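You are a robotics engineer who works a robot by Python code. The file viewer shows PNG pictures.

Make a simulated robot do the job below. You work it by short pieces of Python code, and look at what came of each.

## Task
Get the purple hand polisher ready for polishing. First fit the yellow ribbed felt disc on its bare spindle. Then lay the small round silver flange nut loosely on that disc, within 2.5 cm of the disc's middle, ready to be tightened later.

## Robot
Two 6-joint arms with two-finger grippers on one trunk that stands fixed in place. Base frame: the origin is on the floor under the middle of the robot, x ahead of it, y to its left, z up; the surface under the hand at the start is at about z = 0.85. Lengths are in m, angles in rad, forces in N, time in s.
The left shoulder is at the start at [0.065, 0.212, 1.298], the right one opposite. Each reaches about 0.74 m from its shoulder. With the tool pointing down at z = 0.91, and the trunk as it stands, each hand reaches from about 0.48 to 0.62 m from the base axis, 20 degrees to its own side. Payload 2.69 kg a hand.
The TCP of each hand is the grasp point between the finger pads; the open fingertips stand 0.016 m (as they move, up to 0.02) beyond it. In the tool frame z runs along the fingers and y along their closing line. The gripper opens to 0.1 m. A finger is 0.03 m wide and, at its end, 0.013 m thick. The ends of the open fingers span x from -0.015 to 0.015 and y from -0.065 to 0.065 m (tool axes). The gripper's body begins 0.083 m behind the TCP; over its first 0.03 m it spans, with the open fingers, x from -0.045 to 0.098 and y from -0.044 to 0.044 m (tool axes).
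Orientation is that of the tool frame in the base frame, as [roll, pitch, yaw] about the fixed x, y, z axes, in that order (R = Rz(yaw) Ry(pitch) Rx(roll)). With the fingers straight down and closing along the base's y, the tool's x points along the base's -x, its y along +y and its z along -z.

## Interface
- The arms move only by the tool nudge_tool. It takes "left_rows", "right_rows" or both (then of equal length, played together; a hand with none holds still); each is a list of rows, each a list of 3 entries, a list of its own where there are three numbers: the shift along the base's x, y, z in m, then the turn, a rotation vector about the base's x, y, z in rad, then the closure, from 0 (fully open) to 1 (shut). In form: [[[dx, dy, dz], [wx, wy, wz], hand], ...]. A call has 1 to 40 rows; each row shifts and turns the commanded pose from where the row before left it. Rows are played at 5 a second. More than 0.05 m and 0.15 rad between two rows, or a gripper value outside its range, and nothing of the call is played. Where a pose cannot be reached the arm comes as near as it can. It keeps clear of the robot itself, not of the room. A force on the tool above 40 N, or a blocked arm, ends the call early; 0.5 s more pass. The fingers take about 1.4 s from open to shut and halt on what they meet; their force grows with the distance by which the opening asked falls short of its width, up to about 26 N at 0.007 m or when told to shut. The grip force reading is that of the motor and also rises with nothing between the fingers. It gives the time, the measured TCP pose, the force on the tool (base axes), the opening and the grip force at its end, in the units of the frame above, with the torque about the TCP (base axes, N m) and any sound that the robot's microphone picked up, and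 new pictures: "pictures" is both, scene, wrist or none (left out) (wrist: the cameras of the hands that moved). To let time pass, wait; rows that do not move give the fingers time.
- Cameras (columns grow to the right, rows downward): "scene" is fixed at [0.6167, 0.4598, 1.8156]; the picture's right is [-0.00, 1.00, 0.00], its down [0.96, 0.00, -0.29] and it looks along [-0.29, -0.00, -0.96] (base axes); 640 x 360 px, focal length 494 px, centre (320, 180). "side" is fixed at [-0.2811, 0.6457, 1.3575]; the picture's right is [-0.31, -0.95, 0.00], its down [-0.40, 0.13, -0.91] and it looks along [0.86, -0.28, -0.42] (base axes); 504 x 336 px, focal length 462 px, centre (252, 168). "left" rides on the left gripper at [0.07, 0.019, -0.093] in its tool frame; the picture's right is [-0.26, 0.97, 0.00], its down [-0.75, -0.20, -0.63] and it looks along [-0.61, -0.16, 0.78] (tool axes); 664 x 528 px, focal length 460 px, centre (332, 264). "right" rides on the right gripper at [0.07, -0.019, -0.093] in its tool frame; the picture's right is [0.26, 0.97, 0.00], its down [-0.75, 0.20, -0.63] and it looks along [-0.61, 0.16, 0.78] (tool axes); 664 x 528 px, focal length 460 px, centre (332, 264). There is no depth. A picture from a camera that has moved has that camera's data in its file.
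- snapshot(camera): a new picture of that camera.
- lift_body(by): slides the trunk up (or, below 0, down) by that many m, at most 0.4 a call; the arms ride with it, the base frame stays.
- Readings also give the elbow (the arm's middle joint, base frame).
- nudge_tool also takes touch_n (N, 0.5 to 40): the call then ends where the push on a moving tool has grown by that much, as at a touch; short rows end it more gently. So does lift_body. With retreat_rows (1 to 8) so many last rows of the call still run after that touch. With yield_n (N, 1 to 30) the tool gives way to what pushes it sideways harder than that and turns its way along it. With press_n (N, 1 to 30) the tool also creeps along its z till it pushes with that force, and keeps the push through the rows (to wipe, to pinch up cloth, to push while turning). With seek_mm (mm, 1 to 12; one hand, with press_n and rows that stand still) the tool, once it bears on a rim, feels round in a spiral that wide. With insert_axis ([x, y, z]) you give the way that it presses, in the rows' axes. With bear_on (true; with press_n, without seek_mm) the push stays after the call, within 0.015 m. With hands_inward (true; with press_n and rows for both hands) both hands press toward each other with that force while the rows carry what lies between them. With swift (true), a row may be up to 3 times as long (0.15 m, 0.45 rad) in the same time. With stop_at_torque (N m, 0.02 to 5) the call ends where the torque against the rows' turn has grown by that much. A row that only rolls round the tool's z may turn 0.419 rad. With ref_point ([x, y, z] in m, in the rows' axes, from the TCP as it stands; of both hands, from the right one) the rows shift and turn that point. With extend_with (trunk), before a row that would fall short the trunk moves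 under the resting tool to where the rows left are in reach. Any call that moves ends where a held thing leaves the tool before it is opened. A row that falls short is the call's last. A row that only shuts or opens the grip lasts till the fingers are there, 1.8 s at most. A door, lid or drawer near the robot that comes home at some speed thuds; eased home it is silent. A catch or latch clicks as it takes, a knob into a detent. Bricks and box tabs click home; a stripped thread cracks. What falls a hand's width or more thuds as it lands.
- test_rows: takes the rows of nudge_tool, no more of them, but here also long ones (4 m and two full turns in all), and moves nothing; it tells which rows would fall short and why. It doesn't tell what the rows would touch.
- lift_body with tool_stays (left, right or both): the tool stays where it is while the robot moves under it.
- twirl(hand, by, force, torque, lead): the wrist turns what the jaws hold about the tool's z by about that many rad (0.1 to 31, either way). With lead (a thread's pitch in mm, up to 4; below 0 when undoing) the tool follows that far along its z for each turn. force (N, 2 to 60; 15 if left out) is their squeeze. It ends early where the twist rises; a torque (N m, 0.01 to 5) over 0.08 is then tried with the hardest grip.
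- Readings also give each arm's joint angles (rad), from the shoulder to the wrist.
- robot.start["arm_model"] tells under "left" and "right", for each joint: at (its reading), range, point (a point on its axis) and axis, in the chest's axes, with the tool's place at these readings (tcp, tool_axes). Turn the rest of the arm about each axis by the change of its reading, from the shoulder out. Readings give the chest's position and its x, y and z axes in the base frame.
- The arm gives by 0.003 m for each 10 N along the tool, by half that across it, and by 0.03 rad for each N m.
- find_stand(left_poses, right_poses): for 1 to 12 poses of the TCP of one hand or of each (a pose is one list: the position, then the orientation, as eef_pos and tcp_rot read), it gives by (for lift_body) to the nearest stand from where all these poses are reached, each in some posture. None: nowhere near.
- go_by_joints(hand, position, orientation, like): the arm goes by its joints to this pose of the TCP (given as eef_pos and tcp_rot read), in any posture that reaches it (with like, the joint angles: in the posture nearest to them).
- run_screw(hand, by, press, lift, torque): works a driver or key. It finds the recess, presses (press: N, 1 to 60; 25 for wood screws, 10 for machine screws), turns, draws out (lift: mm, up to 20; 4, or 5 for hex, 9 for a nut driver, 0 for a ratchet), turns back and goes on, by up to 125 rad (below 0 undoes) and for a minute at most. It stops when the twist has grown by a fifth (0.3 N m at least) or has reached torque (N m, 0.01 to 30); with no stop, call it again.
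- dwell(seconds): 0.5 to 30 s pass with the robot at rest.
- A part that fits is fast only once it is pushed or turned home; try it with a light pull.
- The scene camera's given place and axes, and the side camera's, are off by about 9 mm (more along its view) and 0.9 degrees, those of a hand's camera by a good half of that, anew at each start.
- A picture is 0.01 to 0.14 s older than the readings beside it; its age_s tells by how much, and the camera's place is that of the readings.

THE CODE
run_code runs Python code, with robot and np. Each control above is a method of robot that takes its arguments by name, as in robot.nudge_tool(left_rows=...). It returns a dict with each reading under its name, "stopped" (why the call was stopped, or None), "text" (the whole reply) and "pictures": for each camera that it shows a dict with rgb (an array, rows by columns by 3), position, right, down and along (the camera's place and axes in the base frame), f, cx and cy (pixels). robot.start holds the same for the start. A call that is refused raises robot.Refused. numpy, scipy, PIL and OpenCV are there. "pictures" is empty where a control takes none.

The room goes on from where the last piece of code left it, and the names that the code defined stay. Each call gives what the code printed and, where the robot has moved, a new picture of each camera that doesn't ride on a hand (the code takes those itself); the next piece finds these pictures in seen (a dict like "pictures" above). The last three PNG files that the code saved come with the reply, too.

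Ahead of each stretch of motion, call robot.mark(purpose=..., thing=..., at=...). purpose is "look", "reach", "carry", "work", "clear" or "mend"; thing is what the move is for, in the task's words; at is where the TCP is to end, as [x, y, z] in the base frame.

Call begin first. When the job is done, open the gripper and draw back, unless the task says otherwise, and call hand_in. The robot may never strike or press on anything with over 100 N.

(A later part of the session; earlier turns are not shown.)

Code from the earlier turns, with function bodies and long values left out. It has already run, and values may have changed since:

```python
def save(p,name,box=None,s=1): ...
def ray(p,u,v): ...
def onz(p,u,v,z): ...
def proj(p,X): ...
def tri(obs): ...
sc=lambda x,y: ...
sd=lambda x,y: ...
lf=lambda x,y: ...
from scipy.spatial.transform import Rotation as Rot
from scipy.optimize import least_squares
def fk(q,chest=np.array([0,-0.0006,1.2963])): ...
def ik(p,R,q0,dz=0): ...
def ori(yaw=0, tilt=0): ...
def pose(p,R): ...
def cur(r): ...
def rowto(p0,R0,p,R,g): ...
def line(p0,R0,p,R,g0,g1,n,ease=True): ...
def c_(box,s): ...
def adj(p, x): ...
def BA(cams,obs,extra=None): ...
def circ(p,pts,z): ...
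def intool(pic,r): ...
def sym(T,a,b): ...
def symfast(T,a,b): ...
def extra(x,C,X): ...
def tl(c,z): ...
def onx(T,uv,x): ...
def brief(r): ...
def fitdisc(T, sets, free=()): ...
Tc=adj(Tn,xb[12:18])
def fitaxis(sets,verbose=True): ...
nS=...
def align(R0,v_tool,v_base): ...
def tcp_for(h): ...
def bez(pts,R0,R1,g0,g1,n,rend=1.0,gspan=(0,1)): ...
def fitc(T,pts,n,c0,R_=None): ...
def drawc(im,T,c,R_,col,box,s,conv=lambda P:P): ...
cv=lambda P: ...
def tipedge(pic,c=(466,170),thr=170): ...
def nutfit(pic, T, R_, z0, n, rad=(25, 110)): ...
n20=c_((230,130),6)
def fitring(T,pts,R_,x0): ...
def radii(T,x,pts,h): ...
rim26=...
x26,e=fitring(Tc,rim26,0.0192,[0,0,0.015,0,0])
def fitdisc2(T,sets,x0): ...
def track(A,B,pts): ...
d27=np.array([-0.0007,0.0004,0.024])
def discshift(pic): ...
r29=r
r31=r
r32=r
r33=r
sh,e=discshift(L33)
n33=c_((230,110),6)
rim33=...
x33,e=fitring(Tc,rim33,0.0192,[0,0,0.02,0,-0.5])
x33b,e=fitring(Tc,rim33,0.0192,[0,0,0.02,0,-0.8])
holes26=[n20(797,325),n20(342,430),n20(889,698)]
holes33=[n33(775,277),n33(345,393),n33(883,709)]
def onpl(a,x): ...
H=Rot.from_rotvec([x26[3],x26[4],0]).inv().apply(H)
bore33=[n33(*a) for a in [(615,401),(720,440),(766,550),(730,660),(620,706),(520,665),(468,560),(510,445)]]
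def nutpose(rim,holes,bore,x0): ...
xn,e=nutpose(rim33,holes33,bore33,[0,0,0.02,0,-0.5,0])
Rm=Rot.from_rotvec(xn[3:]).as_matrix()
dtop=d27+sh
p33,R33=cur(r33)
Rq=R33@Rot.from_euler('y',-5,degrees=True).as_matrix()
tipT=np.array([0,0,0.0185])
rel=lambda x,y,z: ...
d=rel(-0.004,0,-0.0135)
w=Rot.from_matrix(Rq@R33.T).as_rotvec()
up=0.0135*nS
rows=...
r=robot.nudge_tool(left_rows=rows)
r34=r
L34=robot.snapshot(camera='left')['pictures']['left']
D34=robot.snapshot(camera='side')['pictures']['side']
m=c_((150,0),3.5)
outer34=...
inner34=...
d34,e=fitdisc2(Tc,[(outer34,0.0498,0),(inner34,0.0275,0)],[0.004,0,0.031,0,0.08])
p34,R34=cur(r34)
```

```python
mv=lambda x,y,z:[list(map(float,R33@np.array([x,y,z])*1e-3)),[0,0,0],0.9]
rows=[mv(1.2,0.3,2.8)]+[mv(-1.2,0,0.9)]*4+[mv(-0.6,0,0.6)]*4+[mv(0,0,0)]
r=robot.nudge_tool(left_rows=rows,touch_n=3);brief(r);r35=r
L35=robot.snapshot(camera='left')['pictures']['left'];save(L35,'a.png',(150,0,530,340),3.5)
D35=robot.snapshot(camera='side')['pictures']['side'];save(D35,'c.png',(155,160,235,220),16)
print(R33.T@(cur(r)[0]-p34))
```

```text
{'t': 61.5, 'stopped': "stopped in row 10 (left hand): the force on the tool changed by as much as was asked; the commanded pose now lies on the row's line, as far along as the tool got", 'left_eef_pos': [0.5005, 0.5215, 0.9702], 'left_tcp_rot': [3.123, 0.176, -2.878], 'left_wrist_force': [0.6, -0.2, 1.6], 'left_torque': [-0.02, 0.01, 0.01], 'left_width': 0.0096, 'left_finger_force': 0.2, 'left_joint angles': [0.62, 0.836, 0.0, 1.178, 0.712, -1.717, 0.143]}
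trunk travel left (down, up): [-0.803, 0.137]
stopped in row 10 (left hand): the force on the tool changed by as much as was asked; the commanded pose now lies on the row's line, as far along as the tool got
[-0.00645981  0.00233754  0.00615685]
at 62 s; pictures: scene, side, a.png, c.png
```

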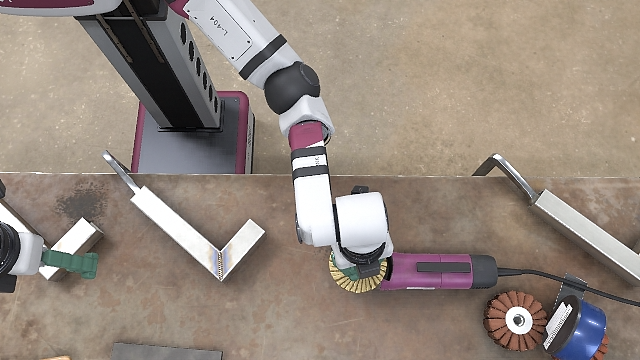

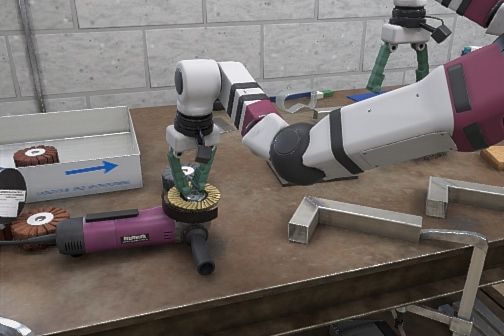

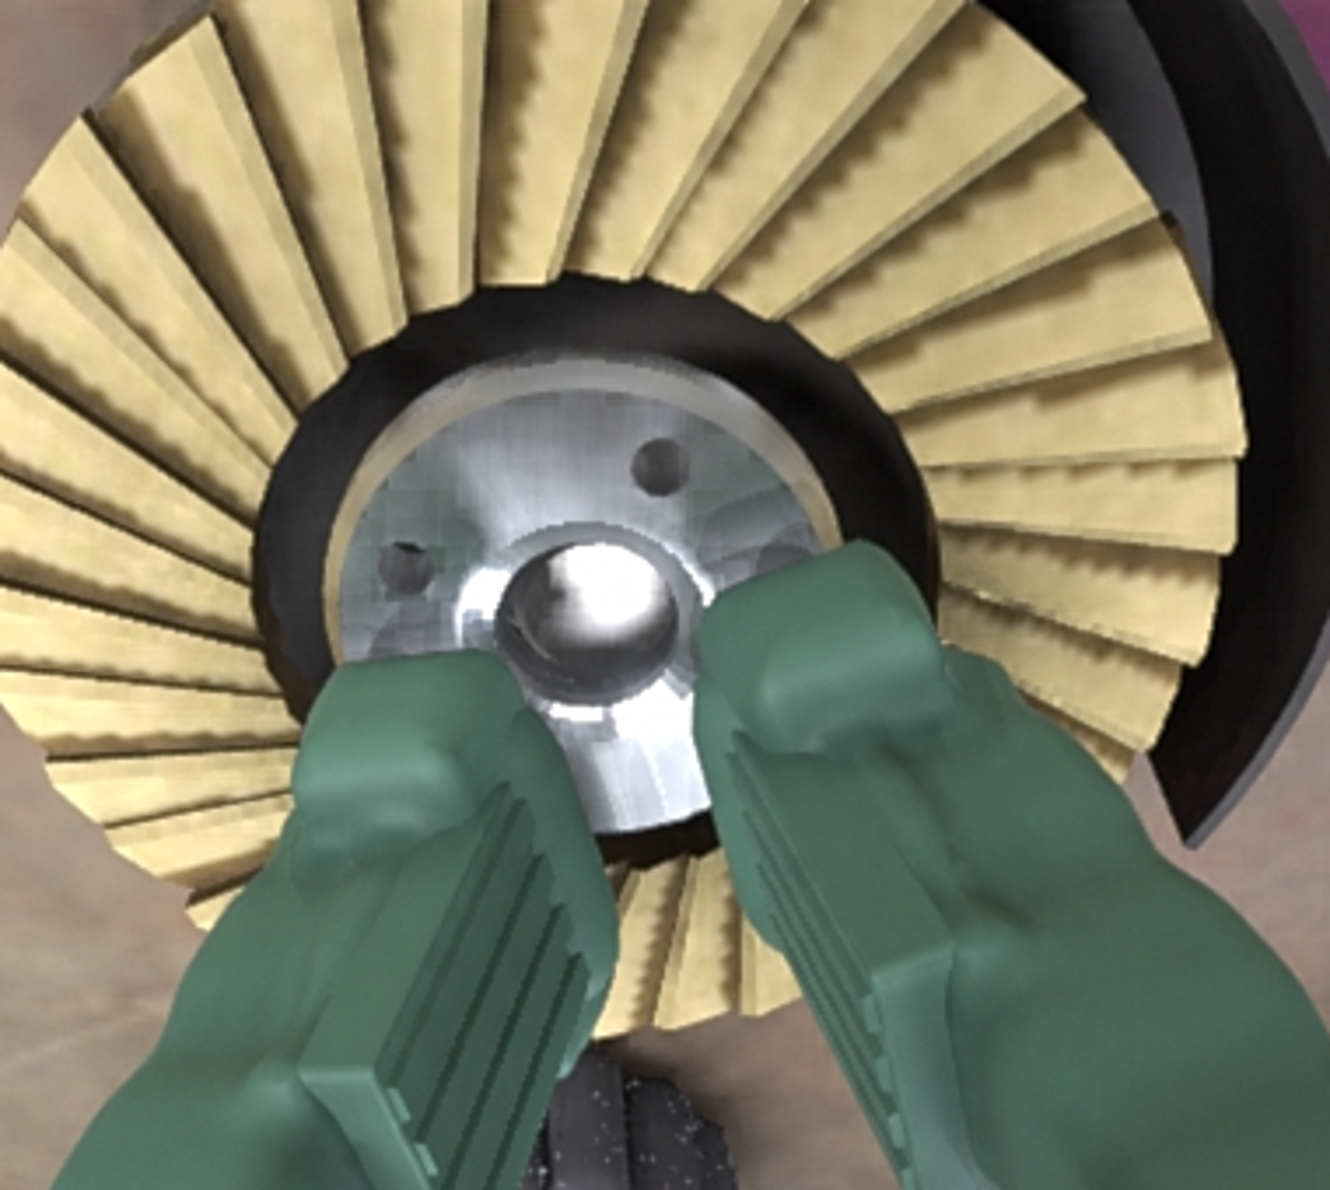

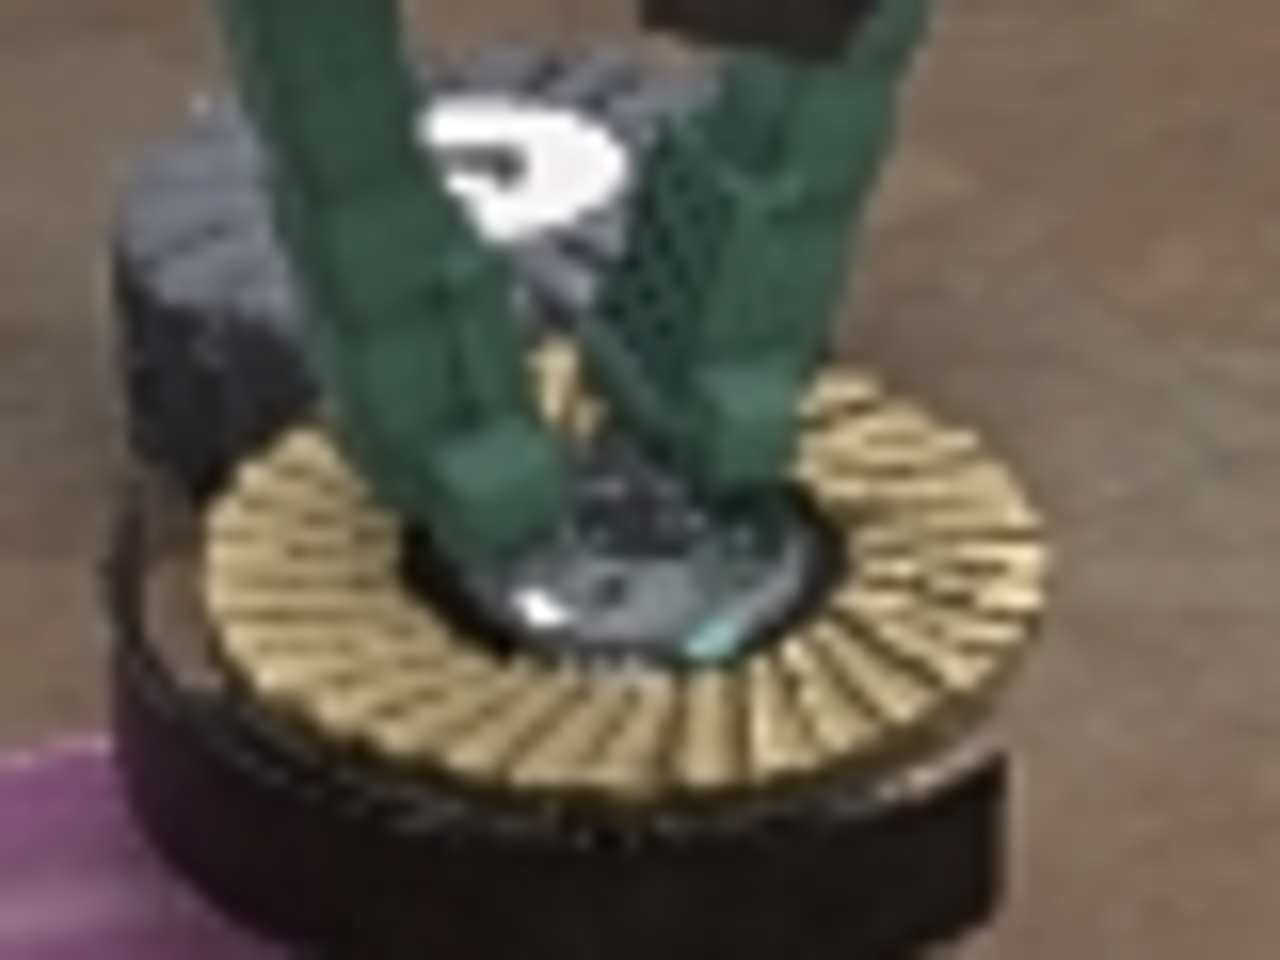

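```python
save(L35,'a.png',(220,80,420,250),7)
outer35=[m(*a) for a in [(210,17),(84,115),(17,217),(47,763),(105,830),(188,905),(592,1038),(655,1026),(742,1013),(1138,752),(1197,666),(1230,553),(1245,457),(1208,341),(1168,214),(1084,97)]]
inner35=[m(*a) for a in [(253,522),(273,468),(302,413),(350,360),(408,316),(477,285),(565,272),(648,276),(712,290),(783,318),(843,357),(892,412),(921,465),(938,523),(692,857),(632,868),(265,645),(252,585)]]
d35,e=fitdisc2(Tc,[(outer35,0.0498,0),(inner35,0.0275,0)],[0.01,0,0.025,0,0.08]);print(d35,e)
```

```text
[ 0.0105 -0.0017  0.0244  0.0051  0.0917] 0.34
at 62 s; pictures: a.png
```

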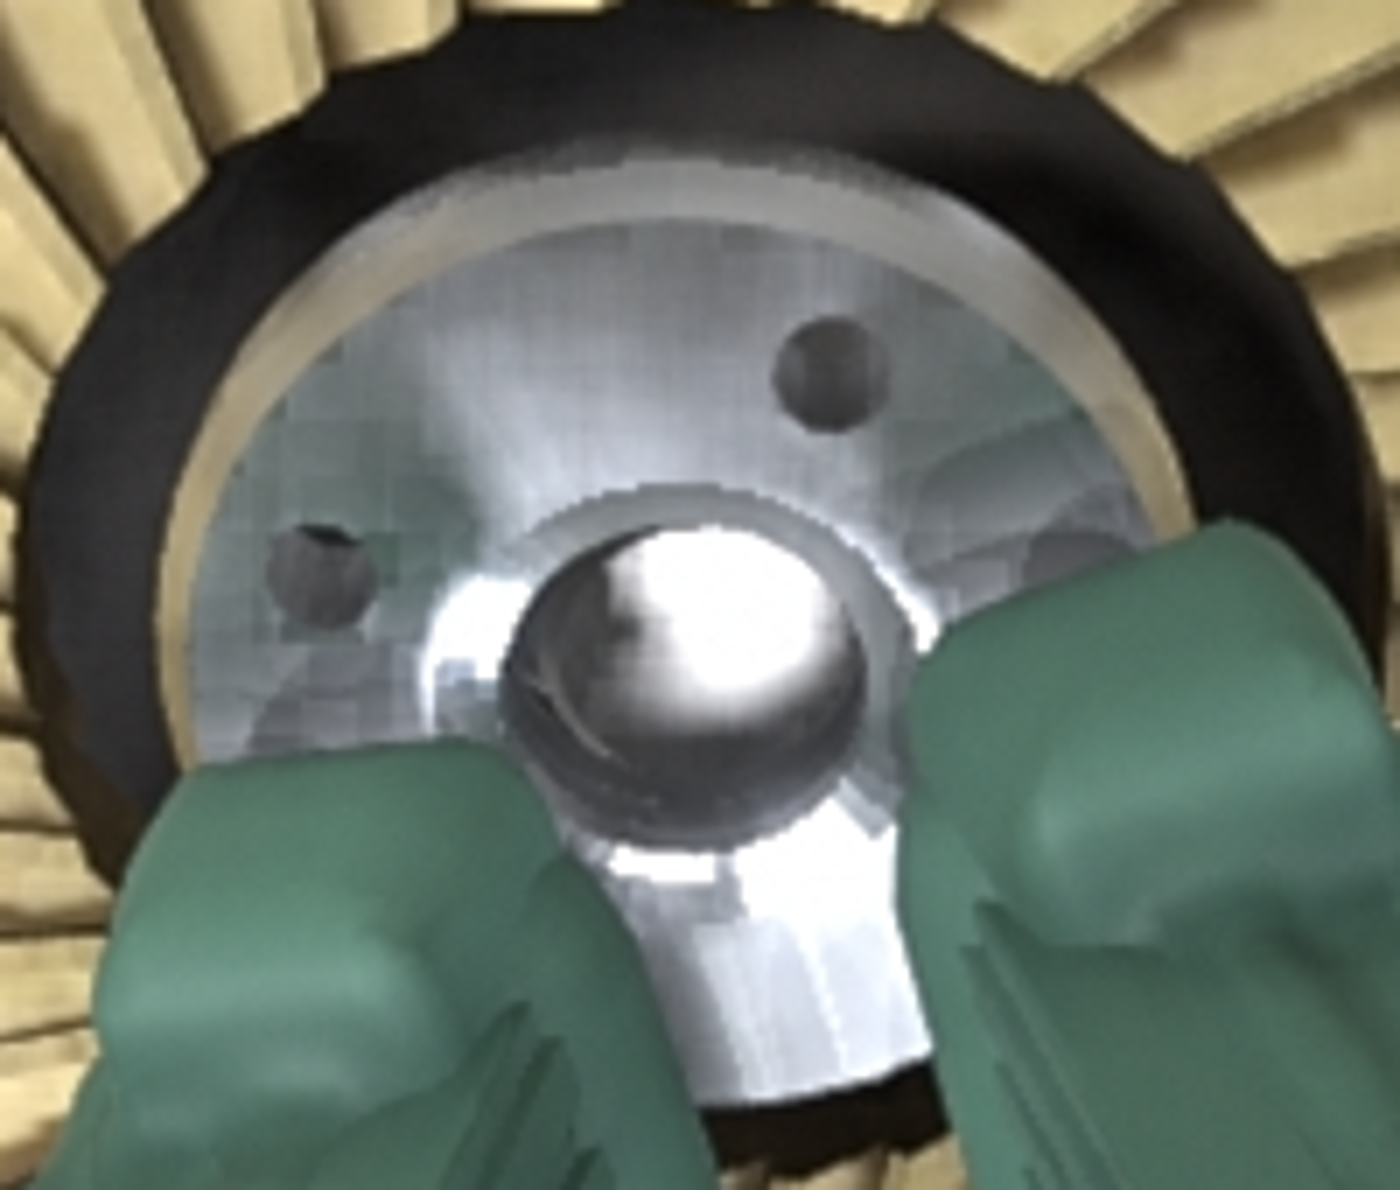

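```python
k=c_((220,80),7)
rim35=[k(*a) for a in [(680,217),(850,245),(1000,330),(1100,435),(1155,545),(510,250),(370,330),(255,450),(197,590),(195,750),(705,1108),(820,1095),(925,1055)]]
holes35=[k(830,374),k(321,577)]
bore35=[k(*a) for a in [(690,524),(800,560),(866,680),(820,790),(690,848),(570,810),(500,690),(550,575)]]
xn35,e=nutpose(rim35,holes35,bore35,[0.012,0,0.018,0,0,0]);print(np.round(xn35,4),e)
Rdisc=Rot.from_euler('y',5,degrees=True).as_matrix()
def report(xn,dc_):
    Rm=Rot.from_rotvec(xn[3:]).as_matrix()
    print('normal in disc frame',np.round(Rdisc.T@Rm[:,2],3),'top centre',np.round(Rdisc.T@(xn[:3]-dc_)*1e3,1),'bottom centre',np.round(Rdisc.T@(xn[:3]+0.007*Rm[:,2]-dc_)*1e3,1))
report(xn35,d35[:3])
sp35=[k(*a) for a in [(528,675),(560,715),(610,757),(700,775),(790,745),(850,690)]]
for h in (0.0005,0.0015): print(h,fitc(Tc,sp35[:3],Rdisc[:,2],d35[:3]+h*Rdisc[:,2],0.007))
```

```text
[ 0.0112 -0.0025  0.0201  0.0455 -0.0003 -0.1313] 0.10085977264664608
normal in disc frame [-0.09  -0.045  0.995] top centre [ 1.1 -0.8 -4.2] bottom centre [ 0.4 -1.1  2.7]
0.0005 (array([ 0.0016, -0.0003, -0.0001]), 0.007, np.float64(0.102))
0.0015 (array([ 0.001 , -0.0005, -0.0001]), 0.007, np.float64(0.105))
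at 62 s; pictures: none, as the robot has not moved
```

```python
rows=[mv(-0.2,0.3,0.5),mv(-0.3,0.5,0.2),mv(-0.3,0.5,0.1),mv(0,0,0),mv(0,0,0)]
r=robot.nudge_tool(left_rows=rows);brief(r);r36=r
L36=robot.snapshot(camera='left')['pictures']['left'];save(L36,'a.png',(220,80,420,250),7)
D36=robot.snapshot(camera='side')['pictures']['side'];save(D36,'c.png',(155,160,235,220),16)
def shift2(A_,B_,pts,c,n):
    Pq=[]
    for a in pts:
        o,d=ray(Tc,*a);Pq.append(o+d*((c-o)@n)/(d@n))
    q,er=track(A_,B_,pts)
    s=least_squares(lambda x:np.concatenate([proj(Tc,P+x)-uv for P,uv in zip(Pq,q)]),np.zeros(3),loss='soft_l1',f_scale=0.4,x_scale=0.001)
    return s.x
pts35=[m(*a) for a in [(210,25),(84,115),(47,763),(105,830),(1197,666),(1230,553),(1245,457),(1208,341),(1168,214),(1084,97),(273,468),(302,413),(350,360),(408,316),(477,285),(565,272),(648,276),(712,290),(783,318),(843,357),(892,412),(655,1026)]]
s36=shift2(L35,L36,pts35,d35[:3],Rdisc[:,2]);print('hand moved (mm)',np.round(-Rdisc.T@s36*1e3,2))
```

```text
{'t': 62.6, 'stopped': None, 'left_eef_pos': [0.5013, 0.5207, 0.9705], 'left_tcp_rot': [3.123, 0.176, -2.876], 'left_wrist_force': [-1.3, -0.8, 2.3], 'left_torque': [-0.01, 0.0, 0.02], 'left_width': 0.0096, 'left_finger_force': 0.1, 'left_joint angles': [0.627, 0.836, 0.0, 1.162, 0.709, -1.712, 0.134]}
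trunk travel left (down, up): [-0.803, 0.137]
hand moved (mm) [-0.89  0.98  0.09]
at 63 s; pictures: scene, side, a.png, c.png
```

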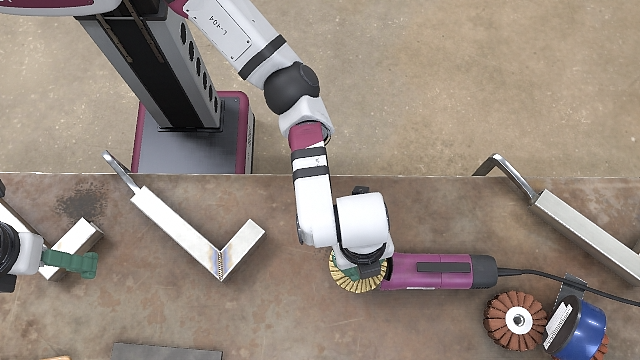

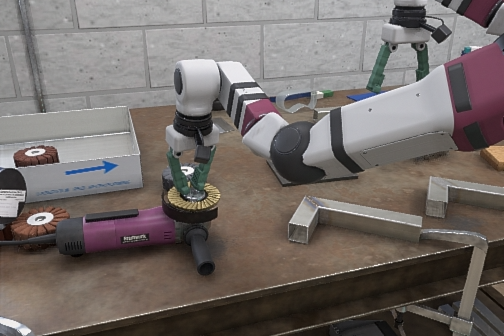

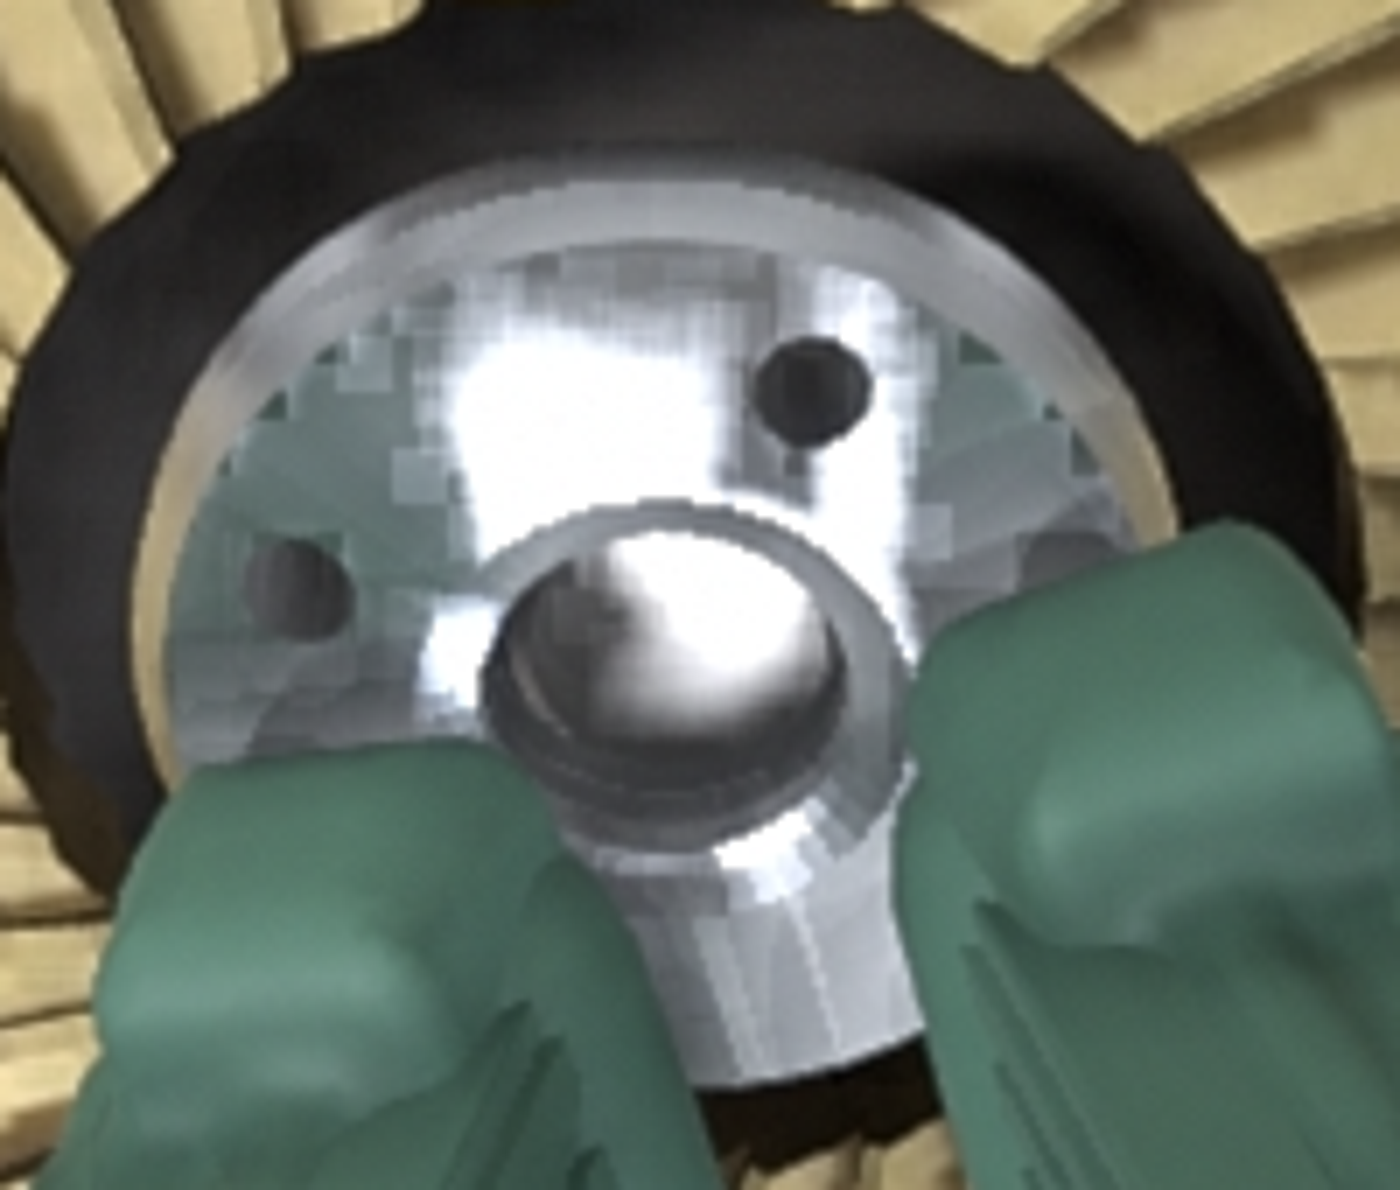

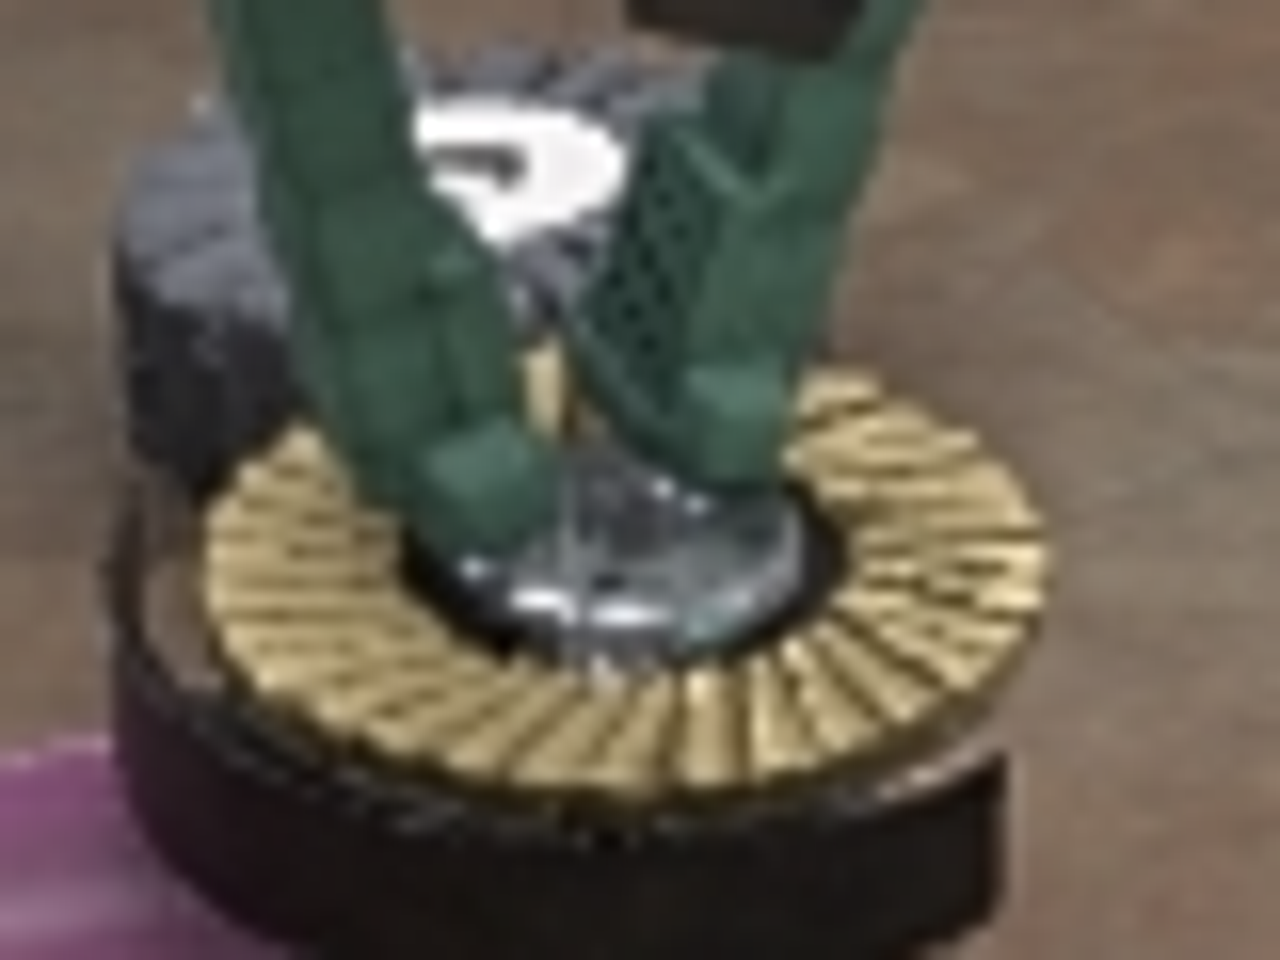

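```python
rim36=[k(*a) for a in [(660,240),(830,265),(985,345),(1085,450),(1135,555),(490,272),(350,348),(235,465),(172,605),(180,770),(700,1090),(810,1078),(922,1035)]]
holes36=[k(812,391),k(300,588)]
bore36=[k(*a) for a in [(665,532),(780,565),(847,680),(800,790),(670,848),(550,812),(482,690),(530,582)]]
xn36,e=nutpose(rim36,holes36,bore36,[0.012,0,0.018,0,0,0]);print(np.round(xn36,4),e)
report(xn36,d35[:3]+s36)
print(fitring(Tc,rim36,0.0192,[0.012,0,0.02,0,0.05]),fitring(Tc,rim35,0.0192,[0.012,0,0.02,0,0.05]))
print('check on held nut',nutpose(rim26,holes26,[n20(*a) for a in [(628,425),(730,460),(780,550),(740,645),(625,685),(515,645),(472,550),(520,462)]],[0,0,0.014,0,0,0]))
```

```text
[ 0.0113 -0.0033  0.0198  0.0332  0.0744 -0.1258] 0.13427561920119443
normal in disc frame [-0.015 -0.038  0.999] top centre [ 0.3 -0.6 -4.5] bottom centre [ 0.2 -0.8  2.5]
(array([ 0.01124046, -0.0032334 ,  0.01996448,  0.03382683,  0.07313929]), np.float64(0.13274309286030966)) (array([ 0.0110787 , -0.00253821,  0.02036691,  0.0510202 , -0.00660941]), np.float64(0.10839128804260048))
check on held nut (array([ 7.06172573e-05, -6.95016125e-04,  1.38180487e-02,  1.29723908e-02,
       -5.32929611e-03, -1.30029247e-03]), np.float64(0.20882808452996485))
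at 63 s; pictures: none, as the robot has not moved
```

```python
rows=[mv(0.4,-0.3,0.2),mv(0.4,-0.3,0.3),mv(0.3,-0.3,0.3),mv(0,0,0),mv(0,0,0),mv(0,0,0)]
r=robot.nudge_tool(left_rows=rows);brief(r);r37=r
L37=robot.snapshot(camera='left')['pictures']['left'];save(L37,'a.png',(220,80,420,250),7)
D37=robot.snapshot(camera='side')['pictures']['side'];save(D37,'c.png',(155,160,235,220),16)
s37=shift2(L35,L37,pts35,d35[:3],Rdisc[:,2]);print('hand moved (mm)',np.round(-Rdisc.T@s37*1e3,2))
```

```text
{'t': 63.9, 'stopped': None, 'left_eef_pos': [0.5008, 0.5202, 0.9705], 'left_tcp_rot': [3.123, 0.177, -2.876], 'left_wrist_force': [-0.5, -0.3, 1.9], 'left_torque': [0.0, 0.02, -0.02], 'left_width': 0.0096, 'left_finger_force': 0.1, 'left_joint angles': [0.623, 0.836, 0.0, 1.173, 0.709, -1.716, 0.14]}
trunk travel left (down, up): [-0.803, 0.137]
hand moved (mm) [-0.29  0.72  0.03]
at 64 s; pictures: scene, side, a.png, c.png
```

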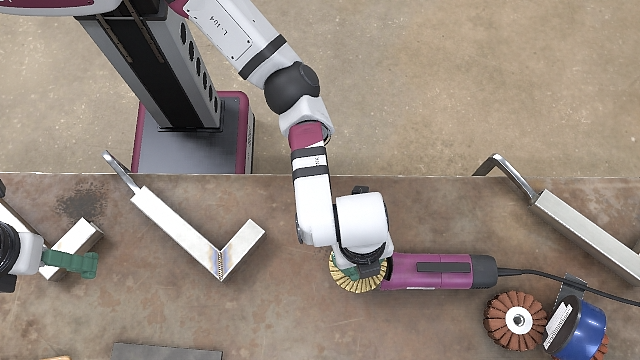

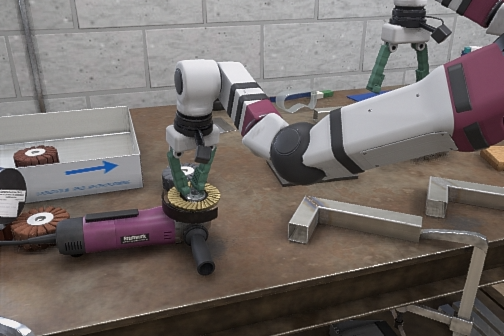

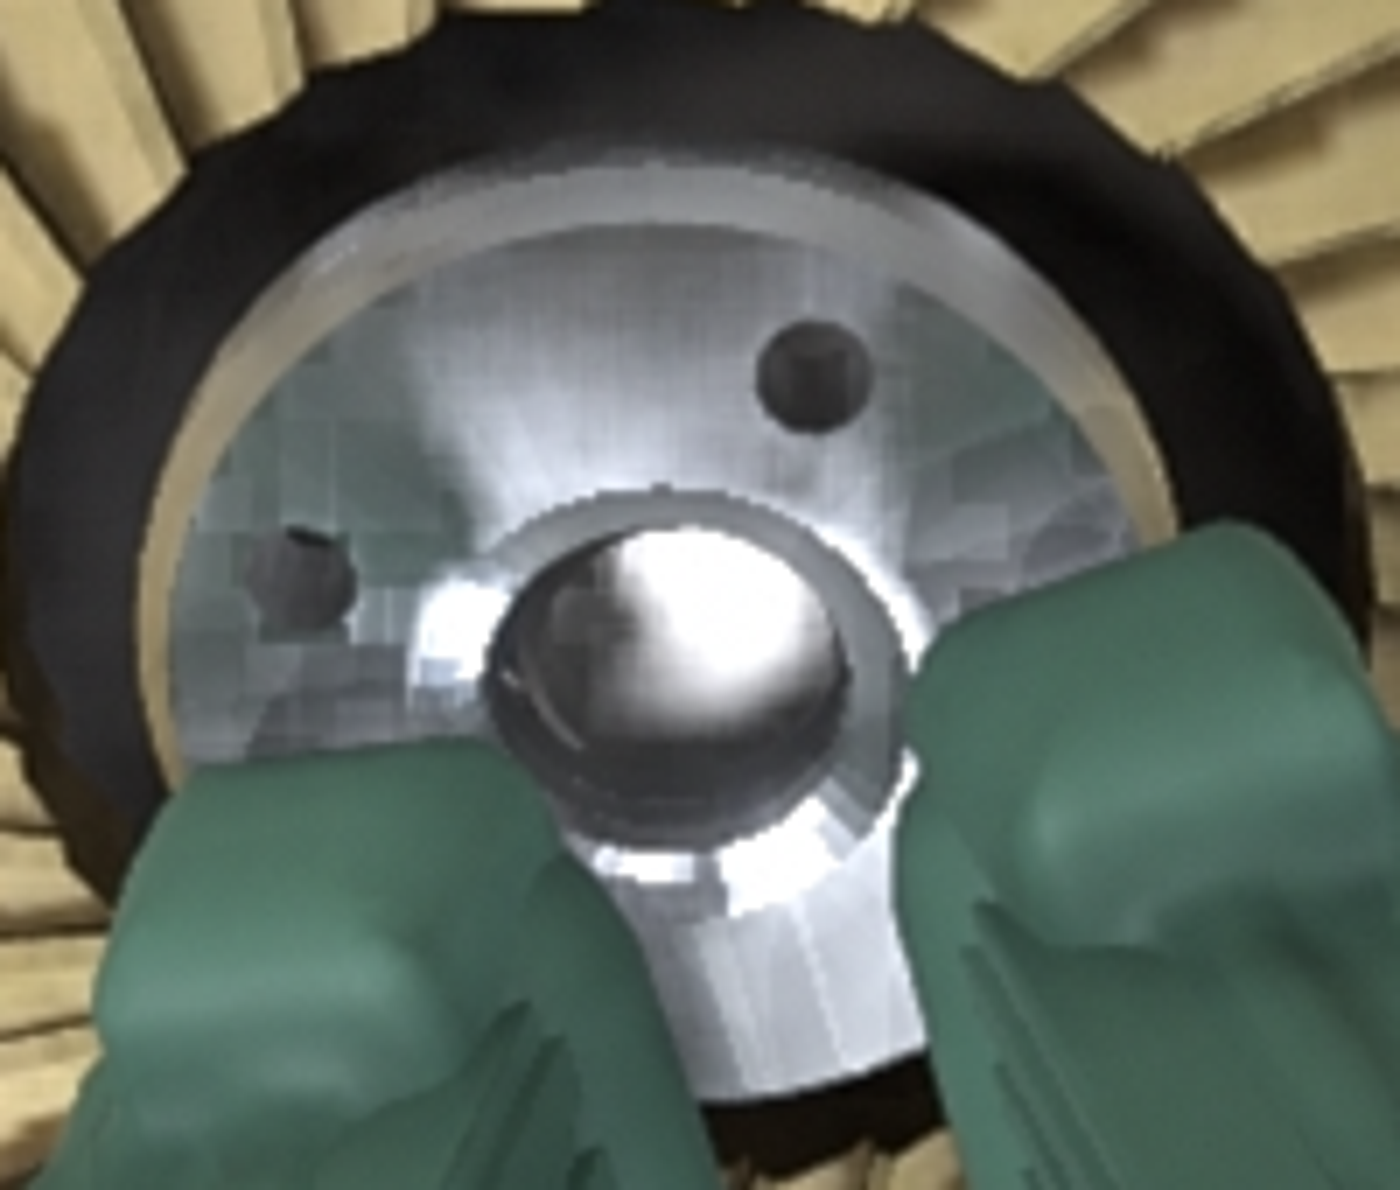

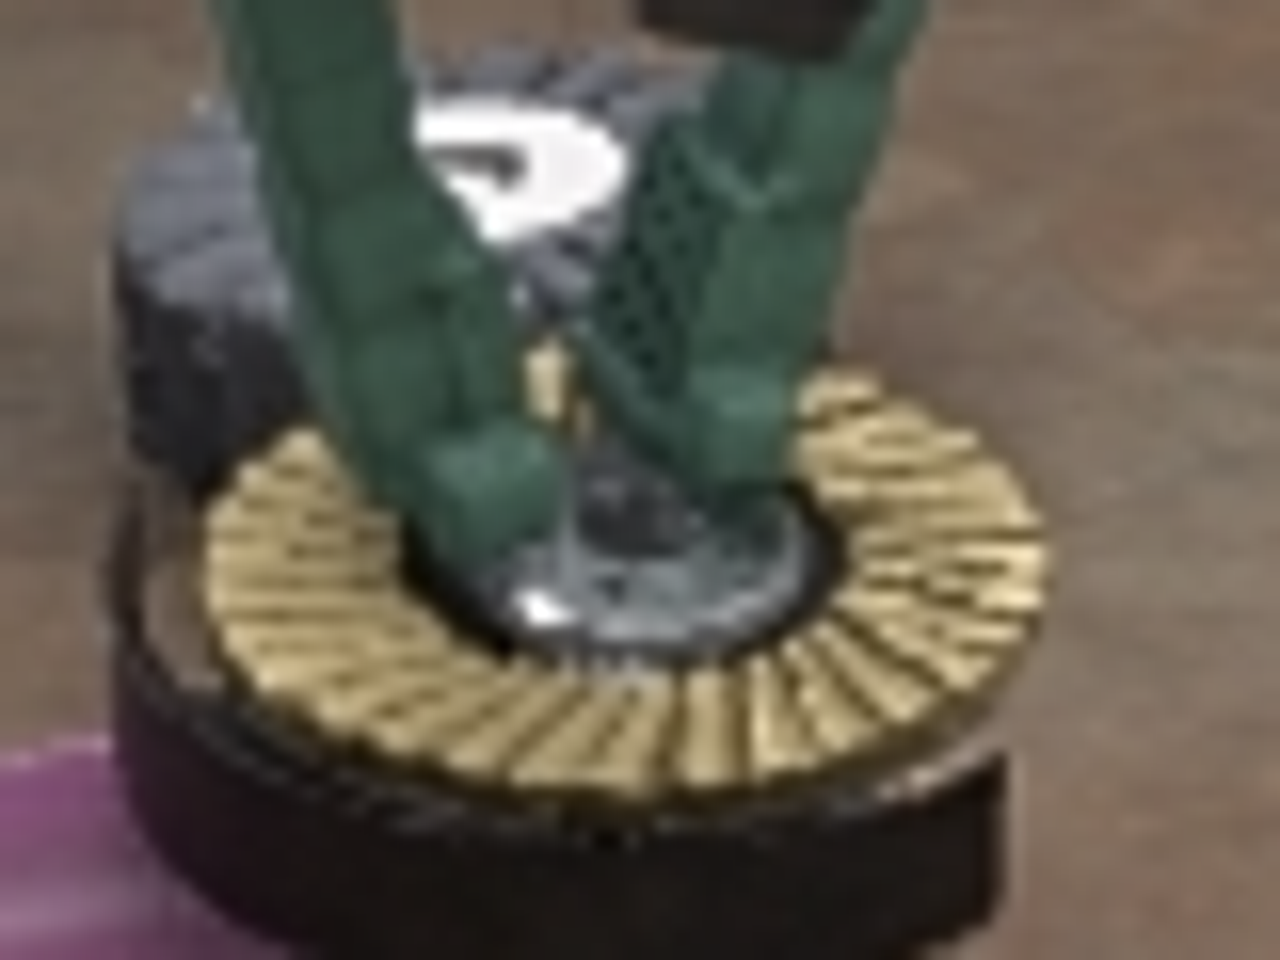

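```python
p37,R37=cur(r37)
ref=R37@(d35[:3]+s37+[0.0003,-0.0004,-0.002])
wz=R33[:,2]*0.05
rows=[[mv(-0.12,0.2,0.12)[0],list(map(float,wz)),0.9] for i in range(5)]+[mv(0,0,0)]*2
r=robot.nudge_tool(left_rows=rows,ref_point=list(map(float,ref)),touch_n=6);brief(r);r38=r
L38=robot.snapshot(camera='left')['pictures']['left'];save(L38,'a.png',(220,80,420,250),7);save(L38,'b.png',(150,0,530,340),3.5)
D38=robot.snapshot(camera='side')['pictures']['side'];save(D38,'c.png',(155,160,235,220),16)
```

```text
{'t': 65.5, 'stopped': None, 'left_eef_pos': [0.5009, 0.5203, 0.9711], 'left_tcp_rot': [3.102, 0.167, -3.128], 'left_wrist_force': [0.1, 0.9, 3.8], 'left_torque': [-0.02, 0.04, 0.0], 'left_width': 0.0096, 'left_finger_force': 0.2, 'left_joint angles': [0.634, 0.838, 0.0, 1.148, 0.73, -1.712, -0.119]}
trunk travel left (down, up): [-0.803, 0.137]
at 66 s; pictures: scene, side, a.png, b.png, c.png
```

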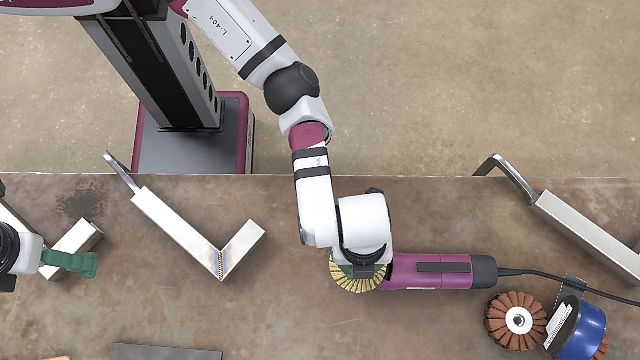

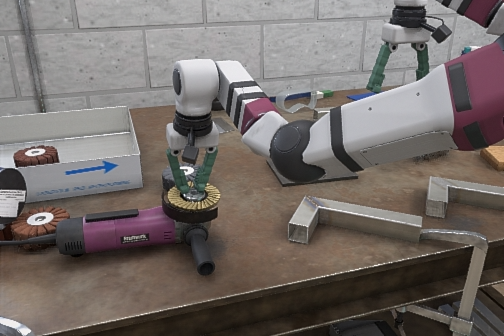

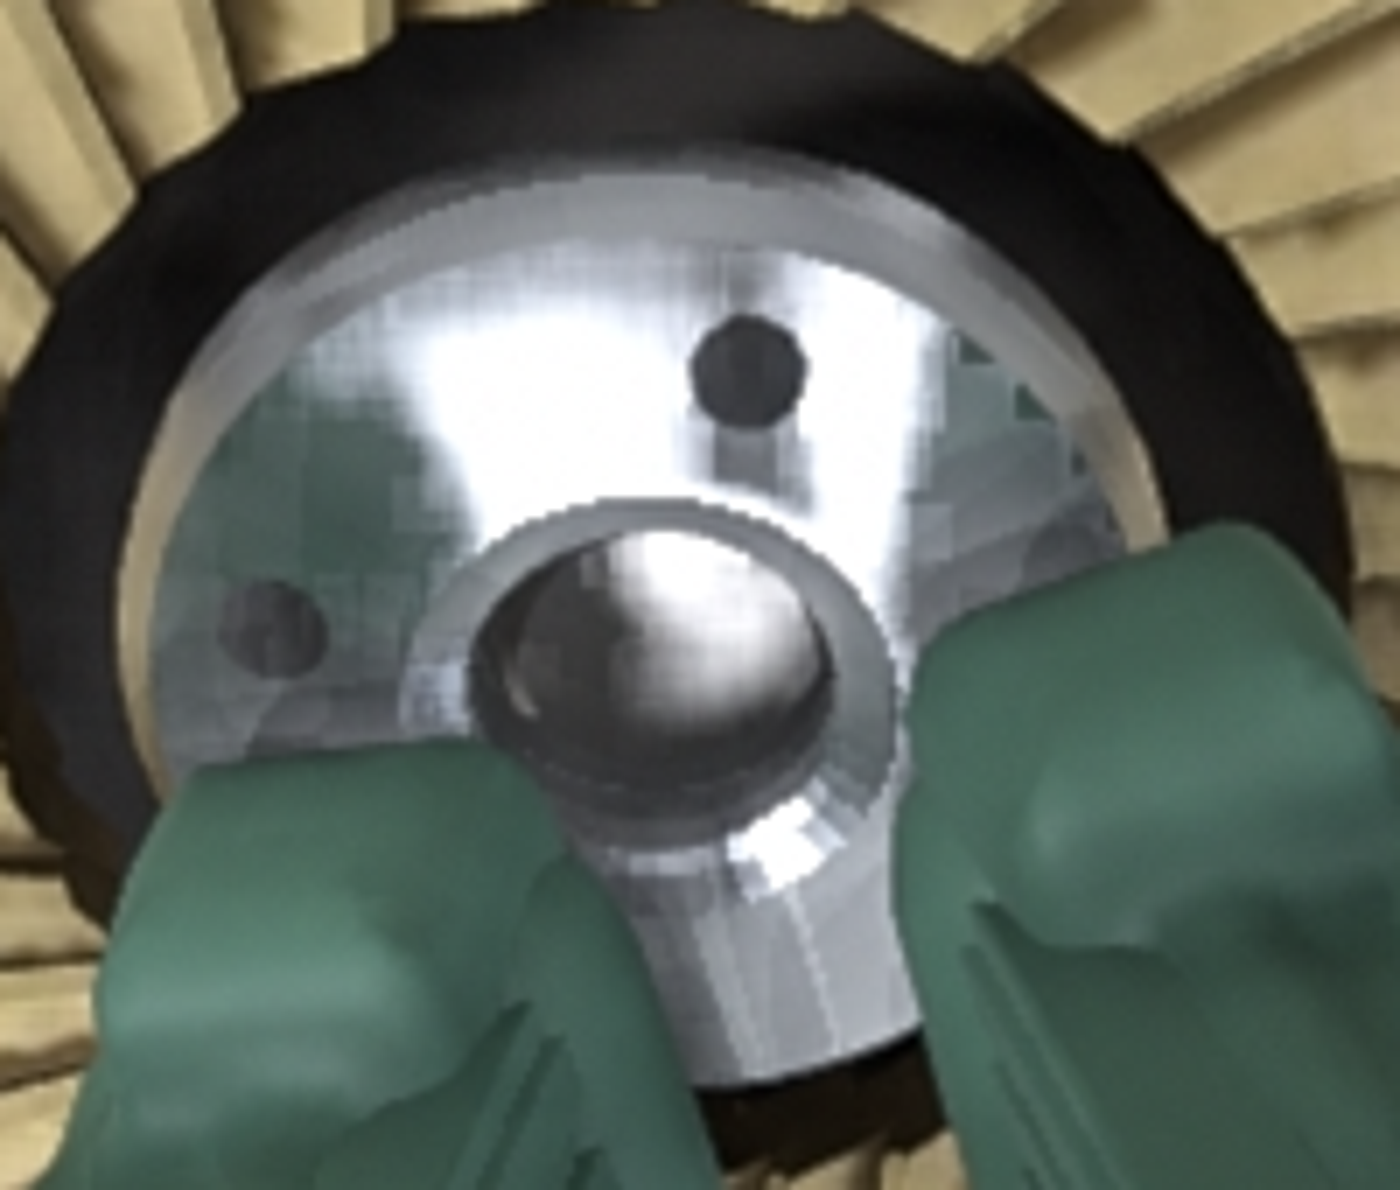

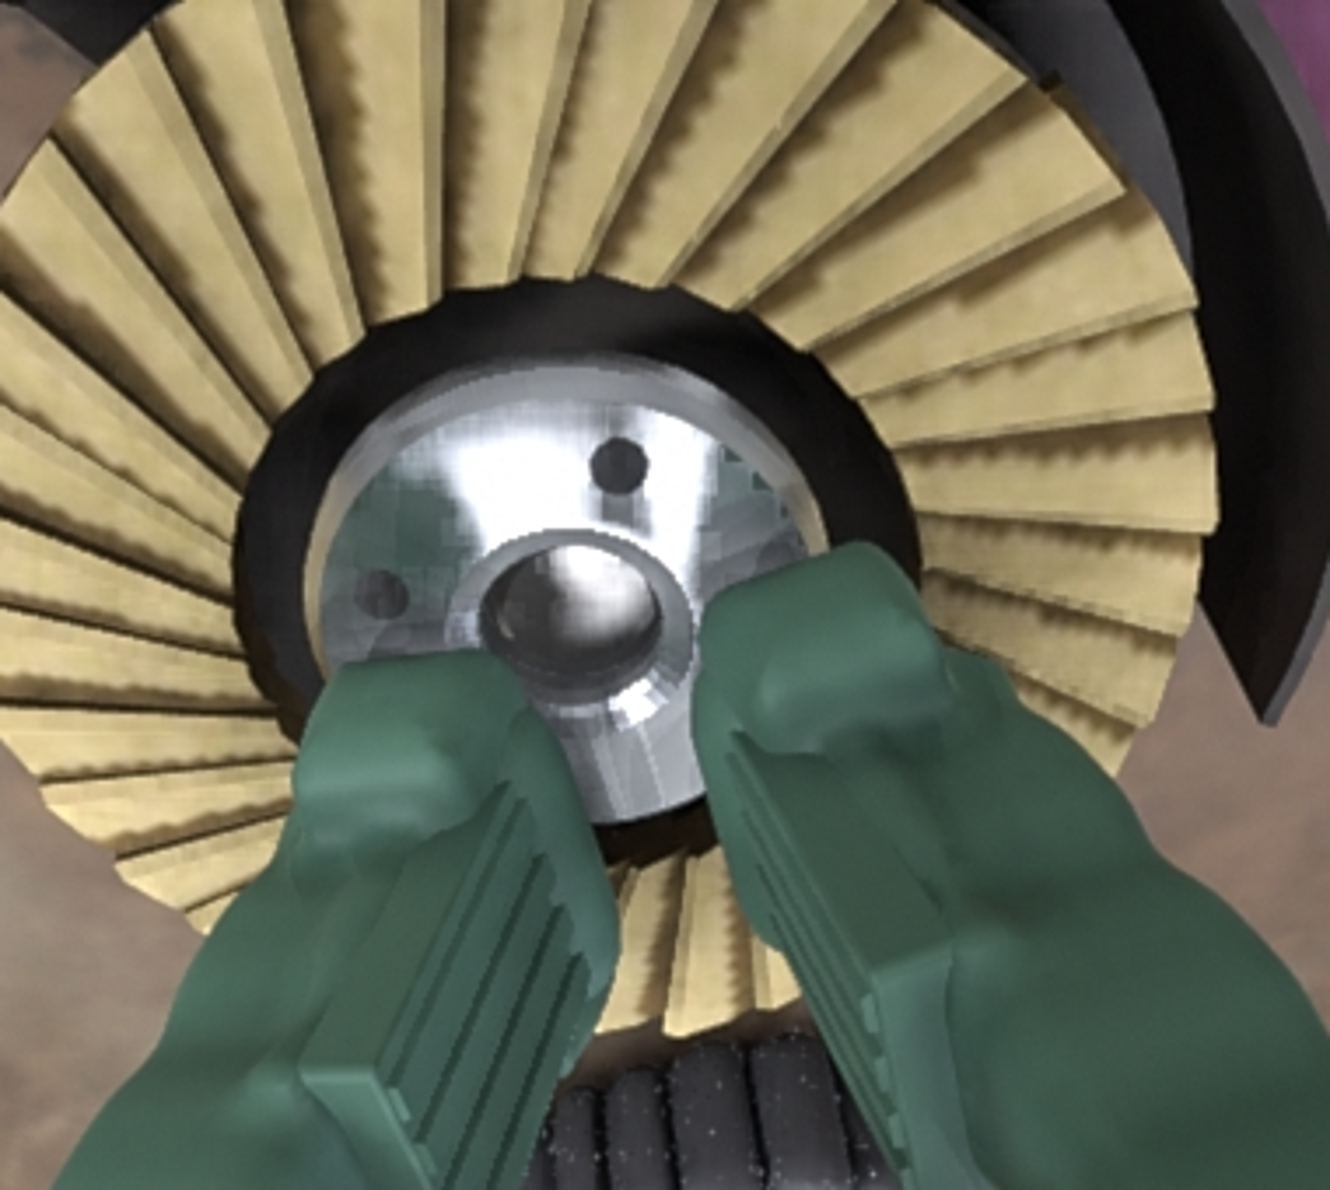

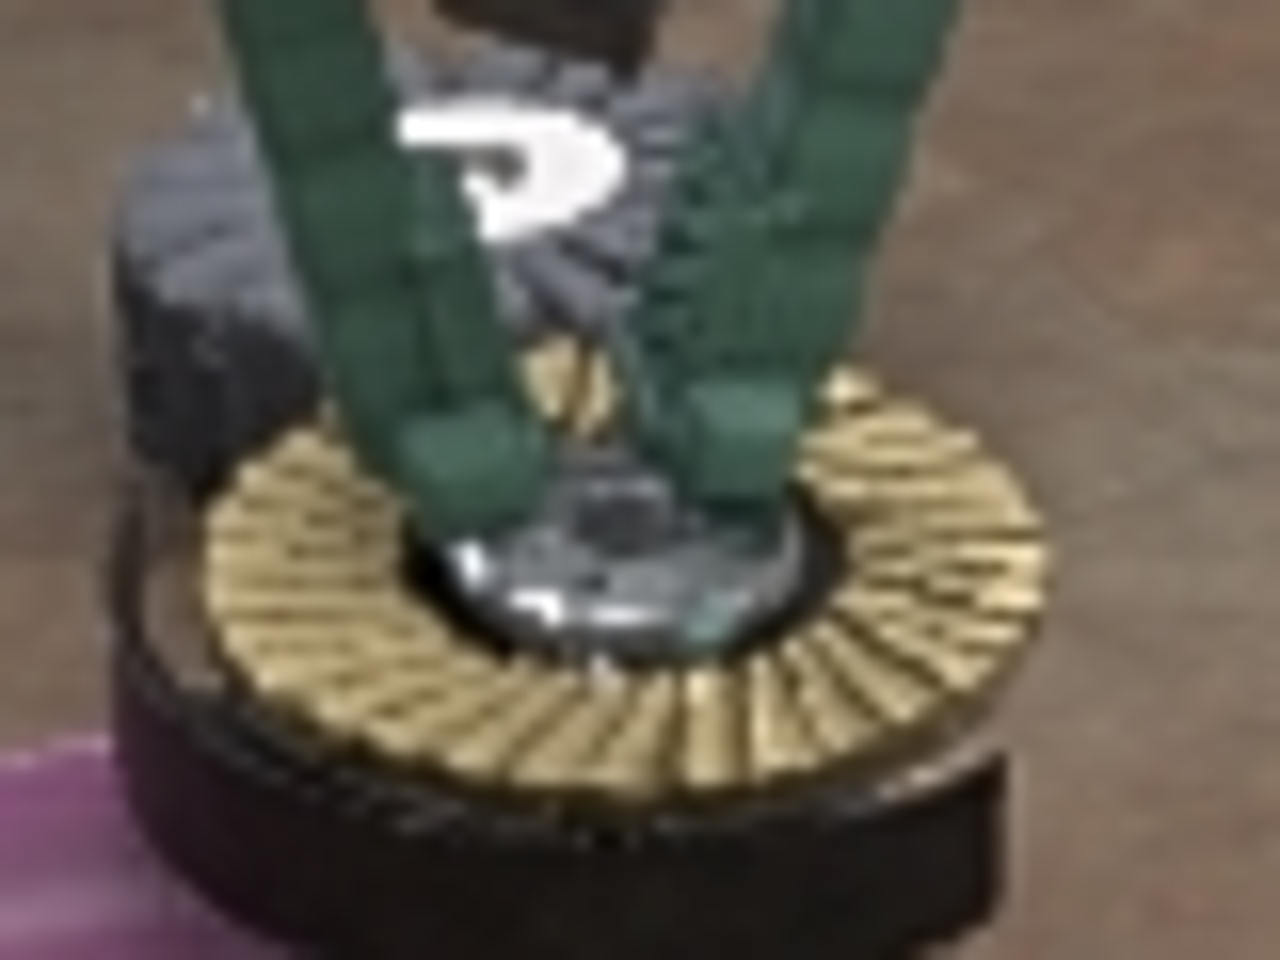

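```python
outer38=[m(*a) for a in [(150,27),(50,138),(42,785),(116,862),(187,913),(665,1033),(757,1008),(1145,728),(1180,637),(1212,533),(1213,409),(1197,306),(1125,190),(1027,75)]]
inner38=[m(*a) for a in [(233,545),(243,490),(268,432),(312,378),(367,326),(443,294),(525,276),(592,272),(672,284),(745,308),(808,350),(858,398),(895,447),(917,510),(690,857),(632,868),(235,605),(248,660),(280,718)]]
d38,e=fitdisc2(Tc,[(outer38,0.0498,0),(inner38,0.0275,0)],[0.01,0,0.025,0,0.08]);print(d38,e)
rim38=[k(*a) for a in [(650,234),(820,260),(975,340),(1075,445),(1125,555),(480,266),(335,345),(220,465),(155,605),(168,775),(700,1086),(810,1072),(918,1030)]]
holes38=[k(748,371),k(274,629)]
bore38=[k(*a) for a in [(650,530),(765,563),(834,680),(788,790),(655,848),(535,810),(468,690),(517,580)]]
xn38,e=nutpose(rim38,holes38,bore38,[0.012,0,0.018,0,0,0]);print(np.round(xn38,4),e)
report(xn38,d38[:3])
```

```text
[ 0.0109 -0.0033  0.0242  0.0039  0.0872] 0.26
[ 0.0117 -0.0036  0.0194  0.036   0.0797 -0.2573] 0.1711407589521432
normal in disc frame [-0.013 -0.046  0.999] top centre [ 1.2 -0.3 -4.7] bottom centre [ 1.1 -0.6  2.3]
at 66 s; pictures: none, as the robot has not moved
```

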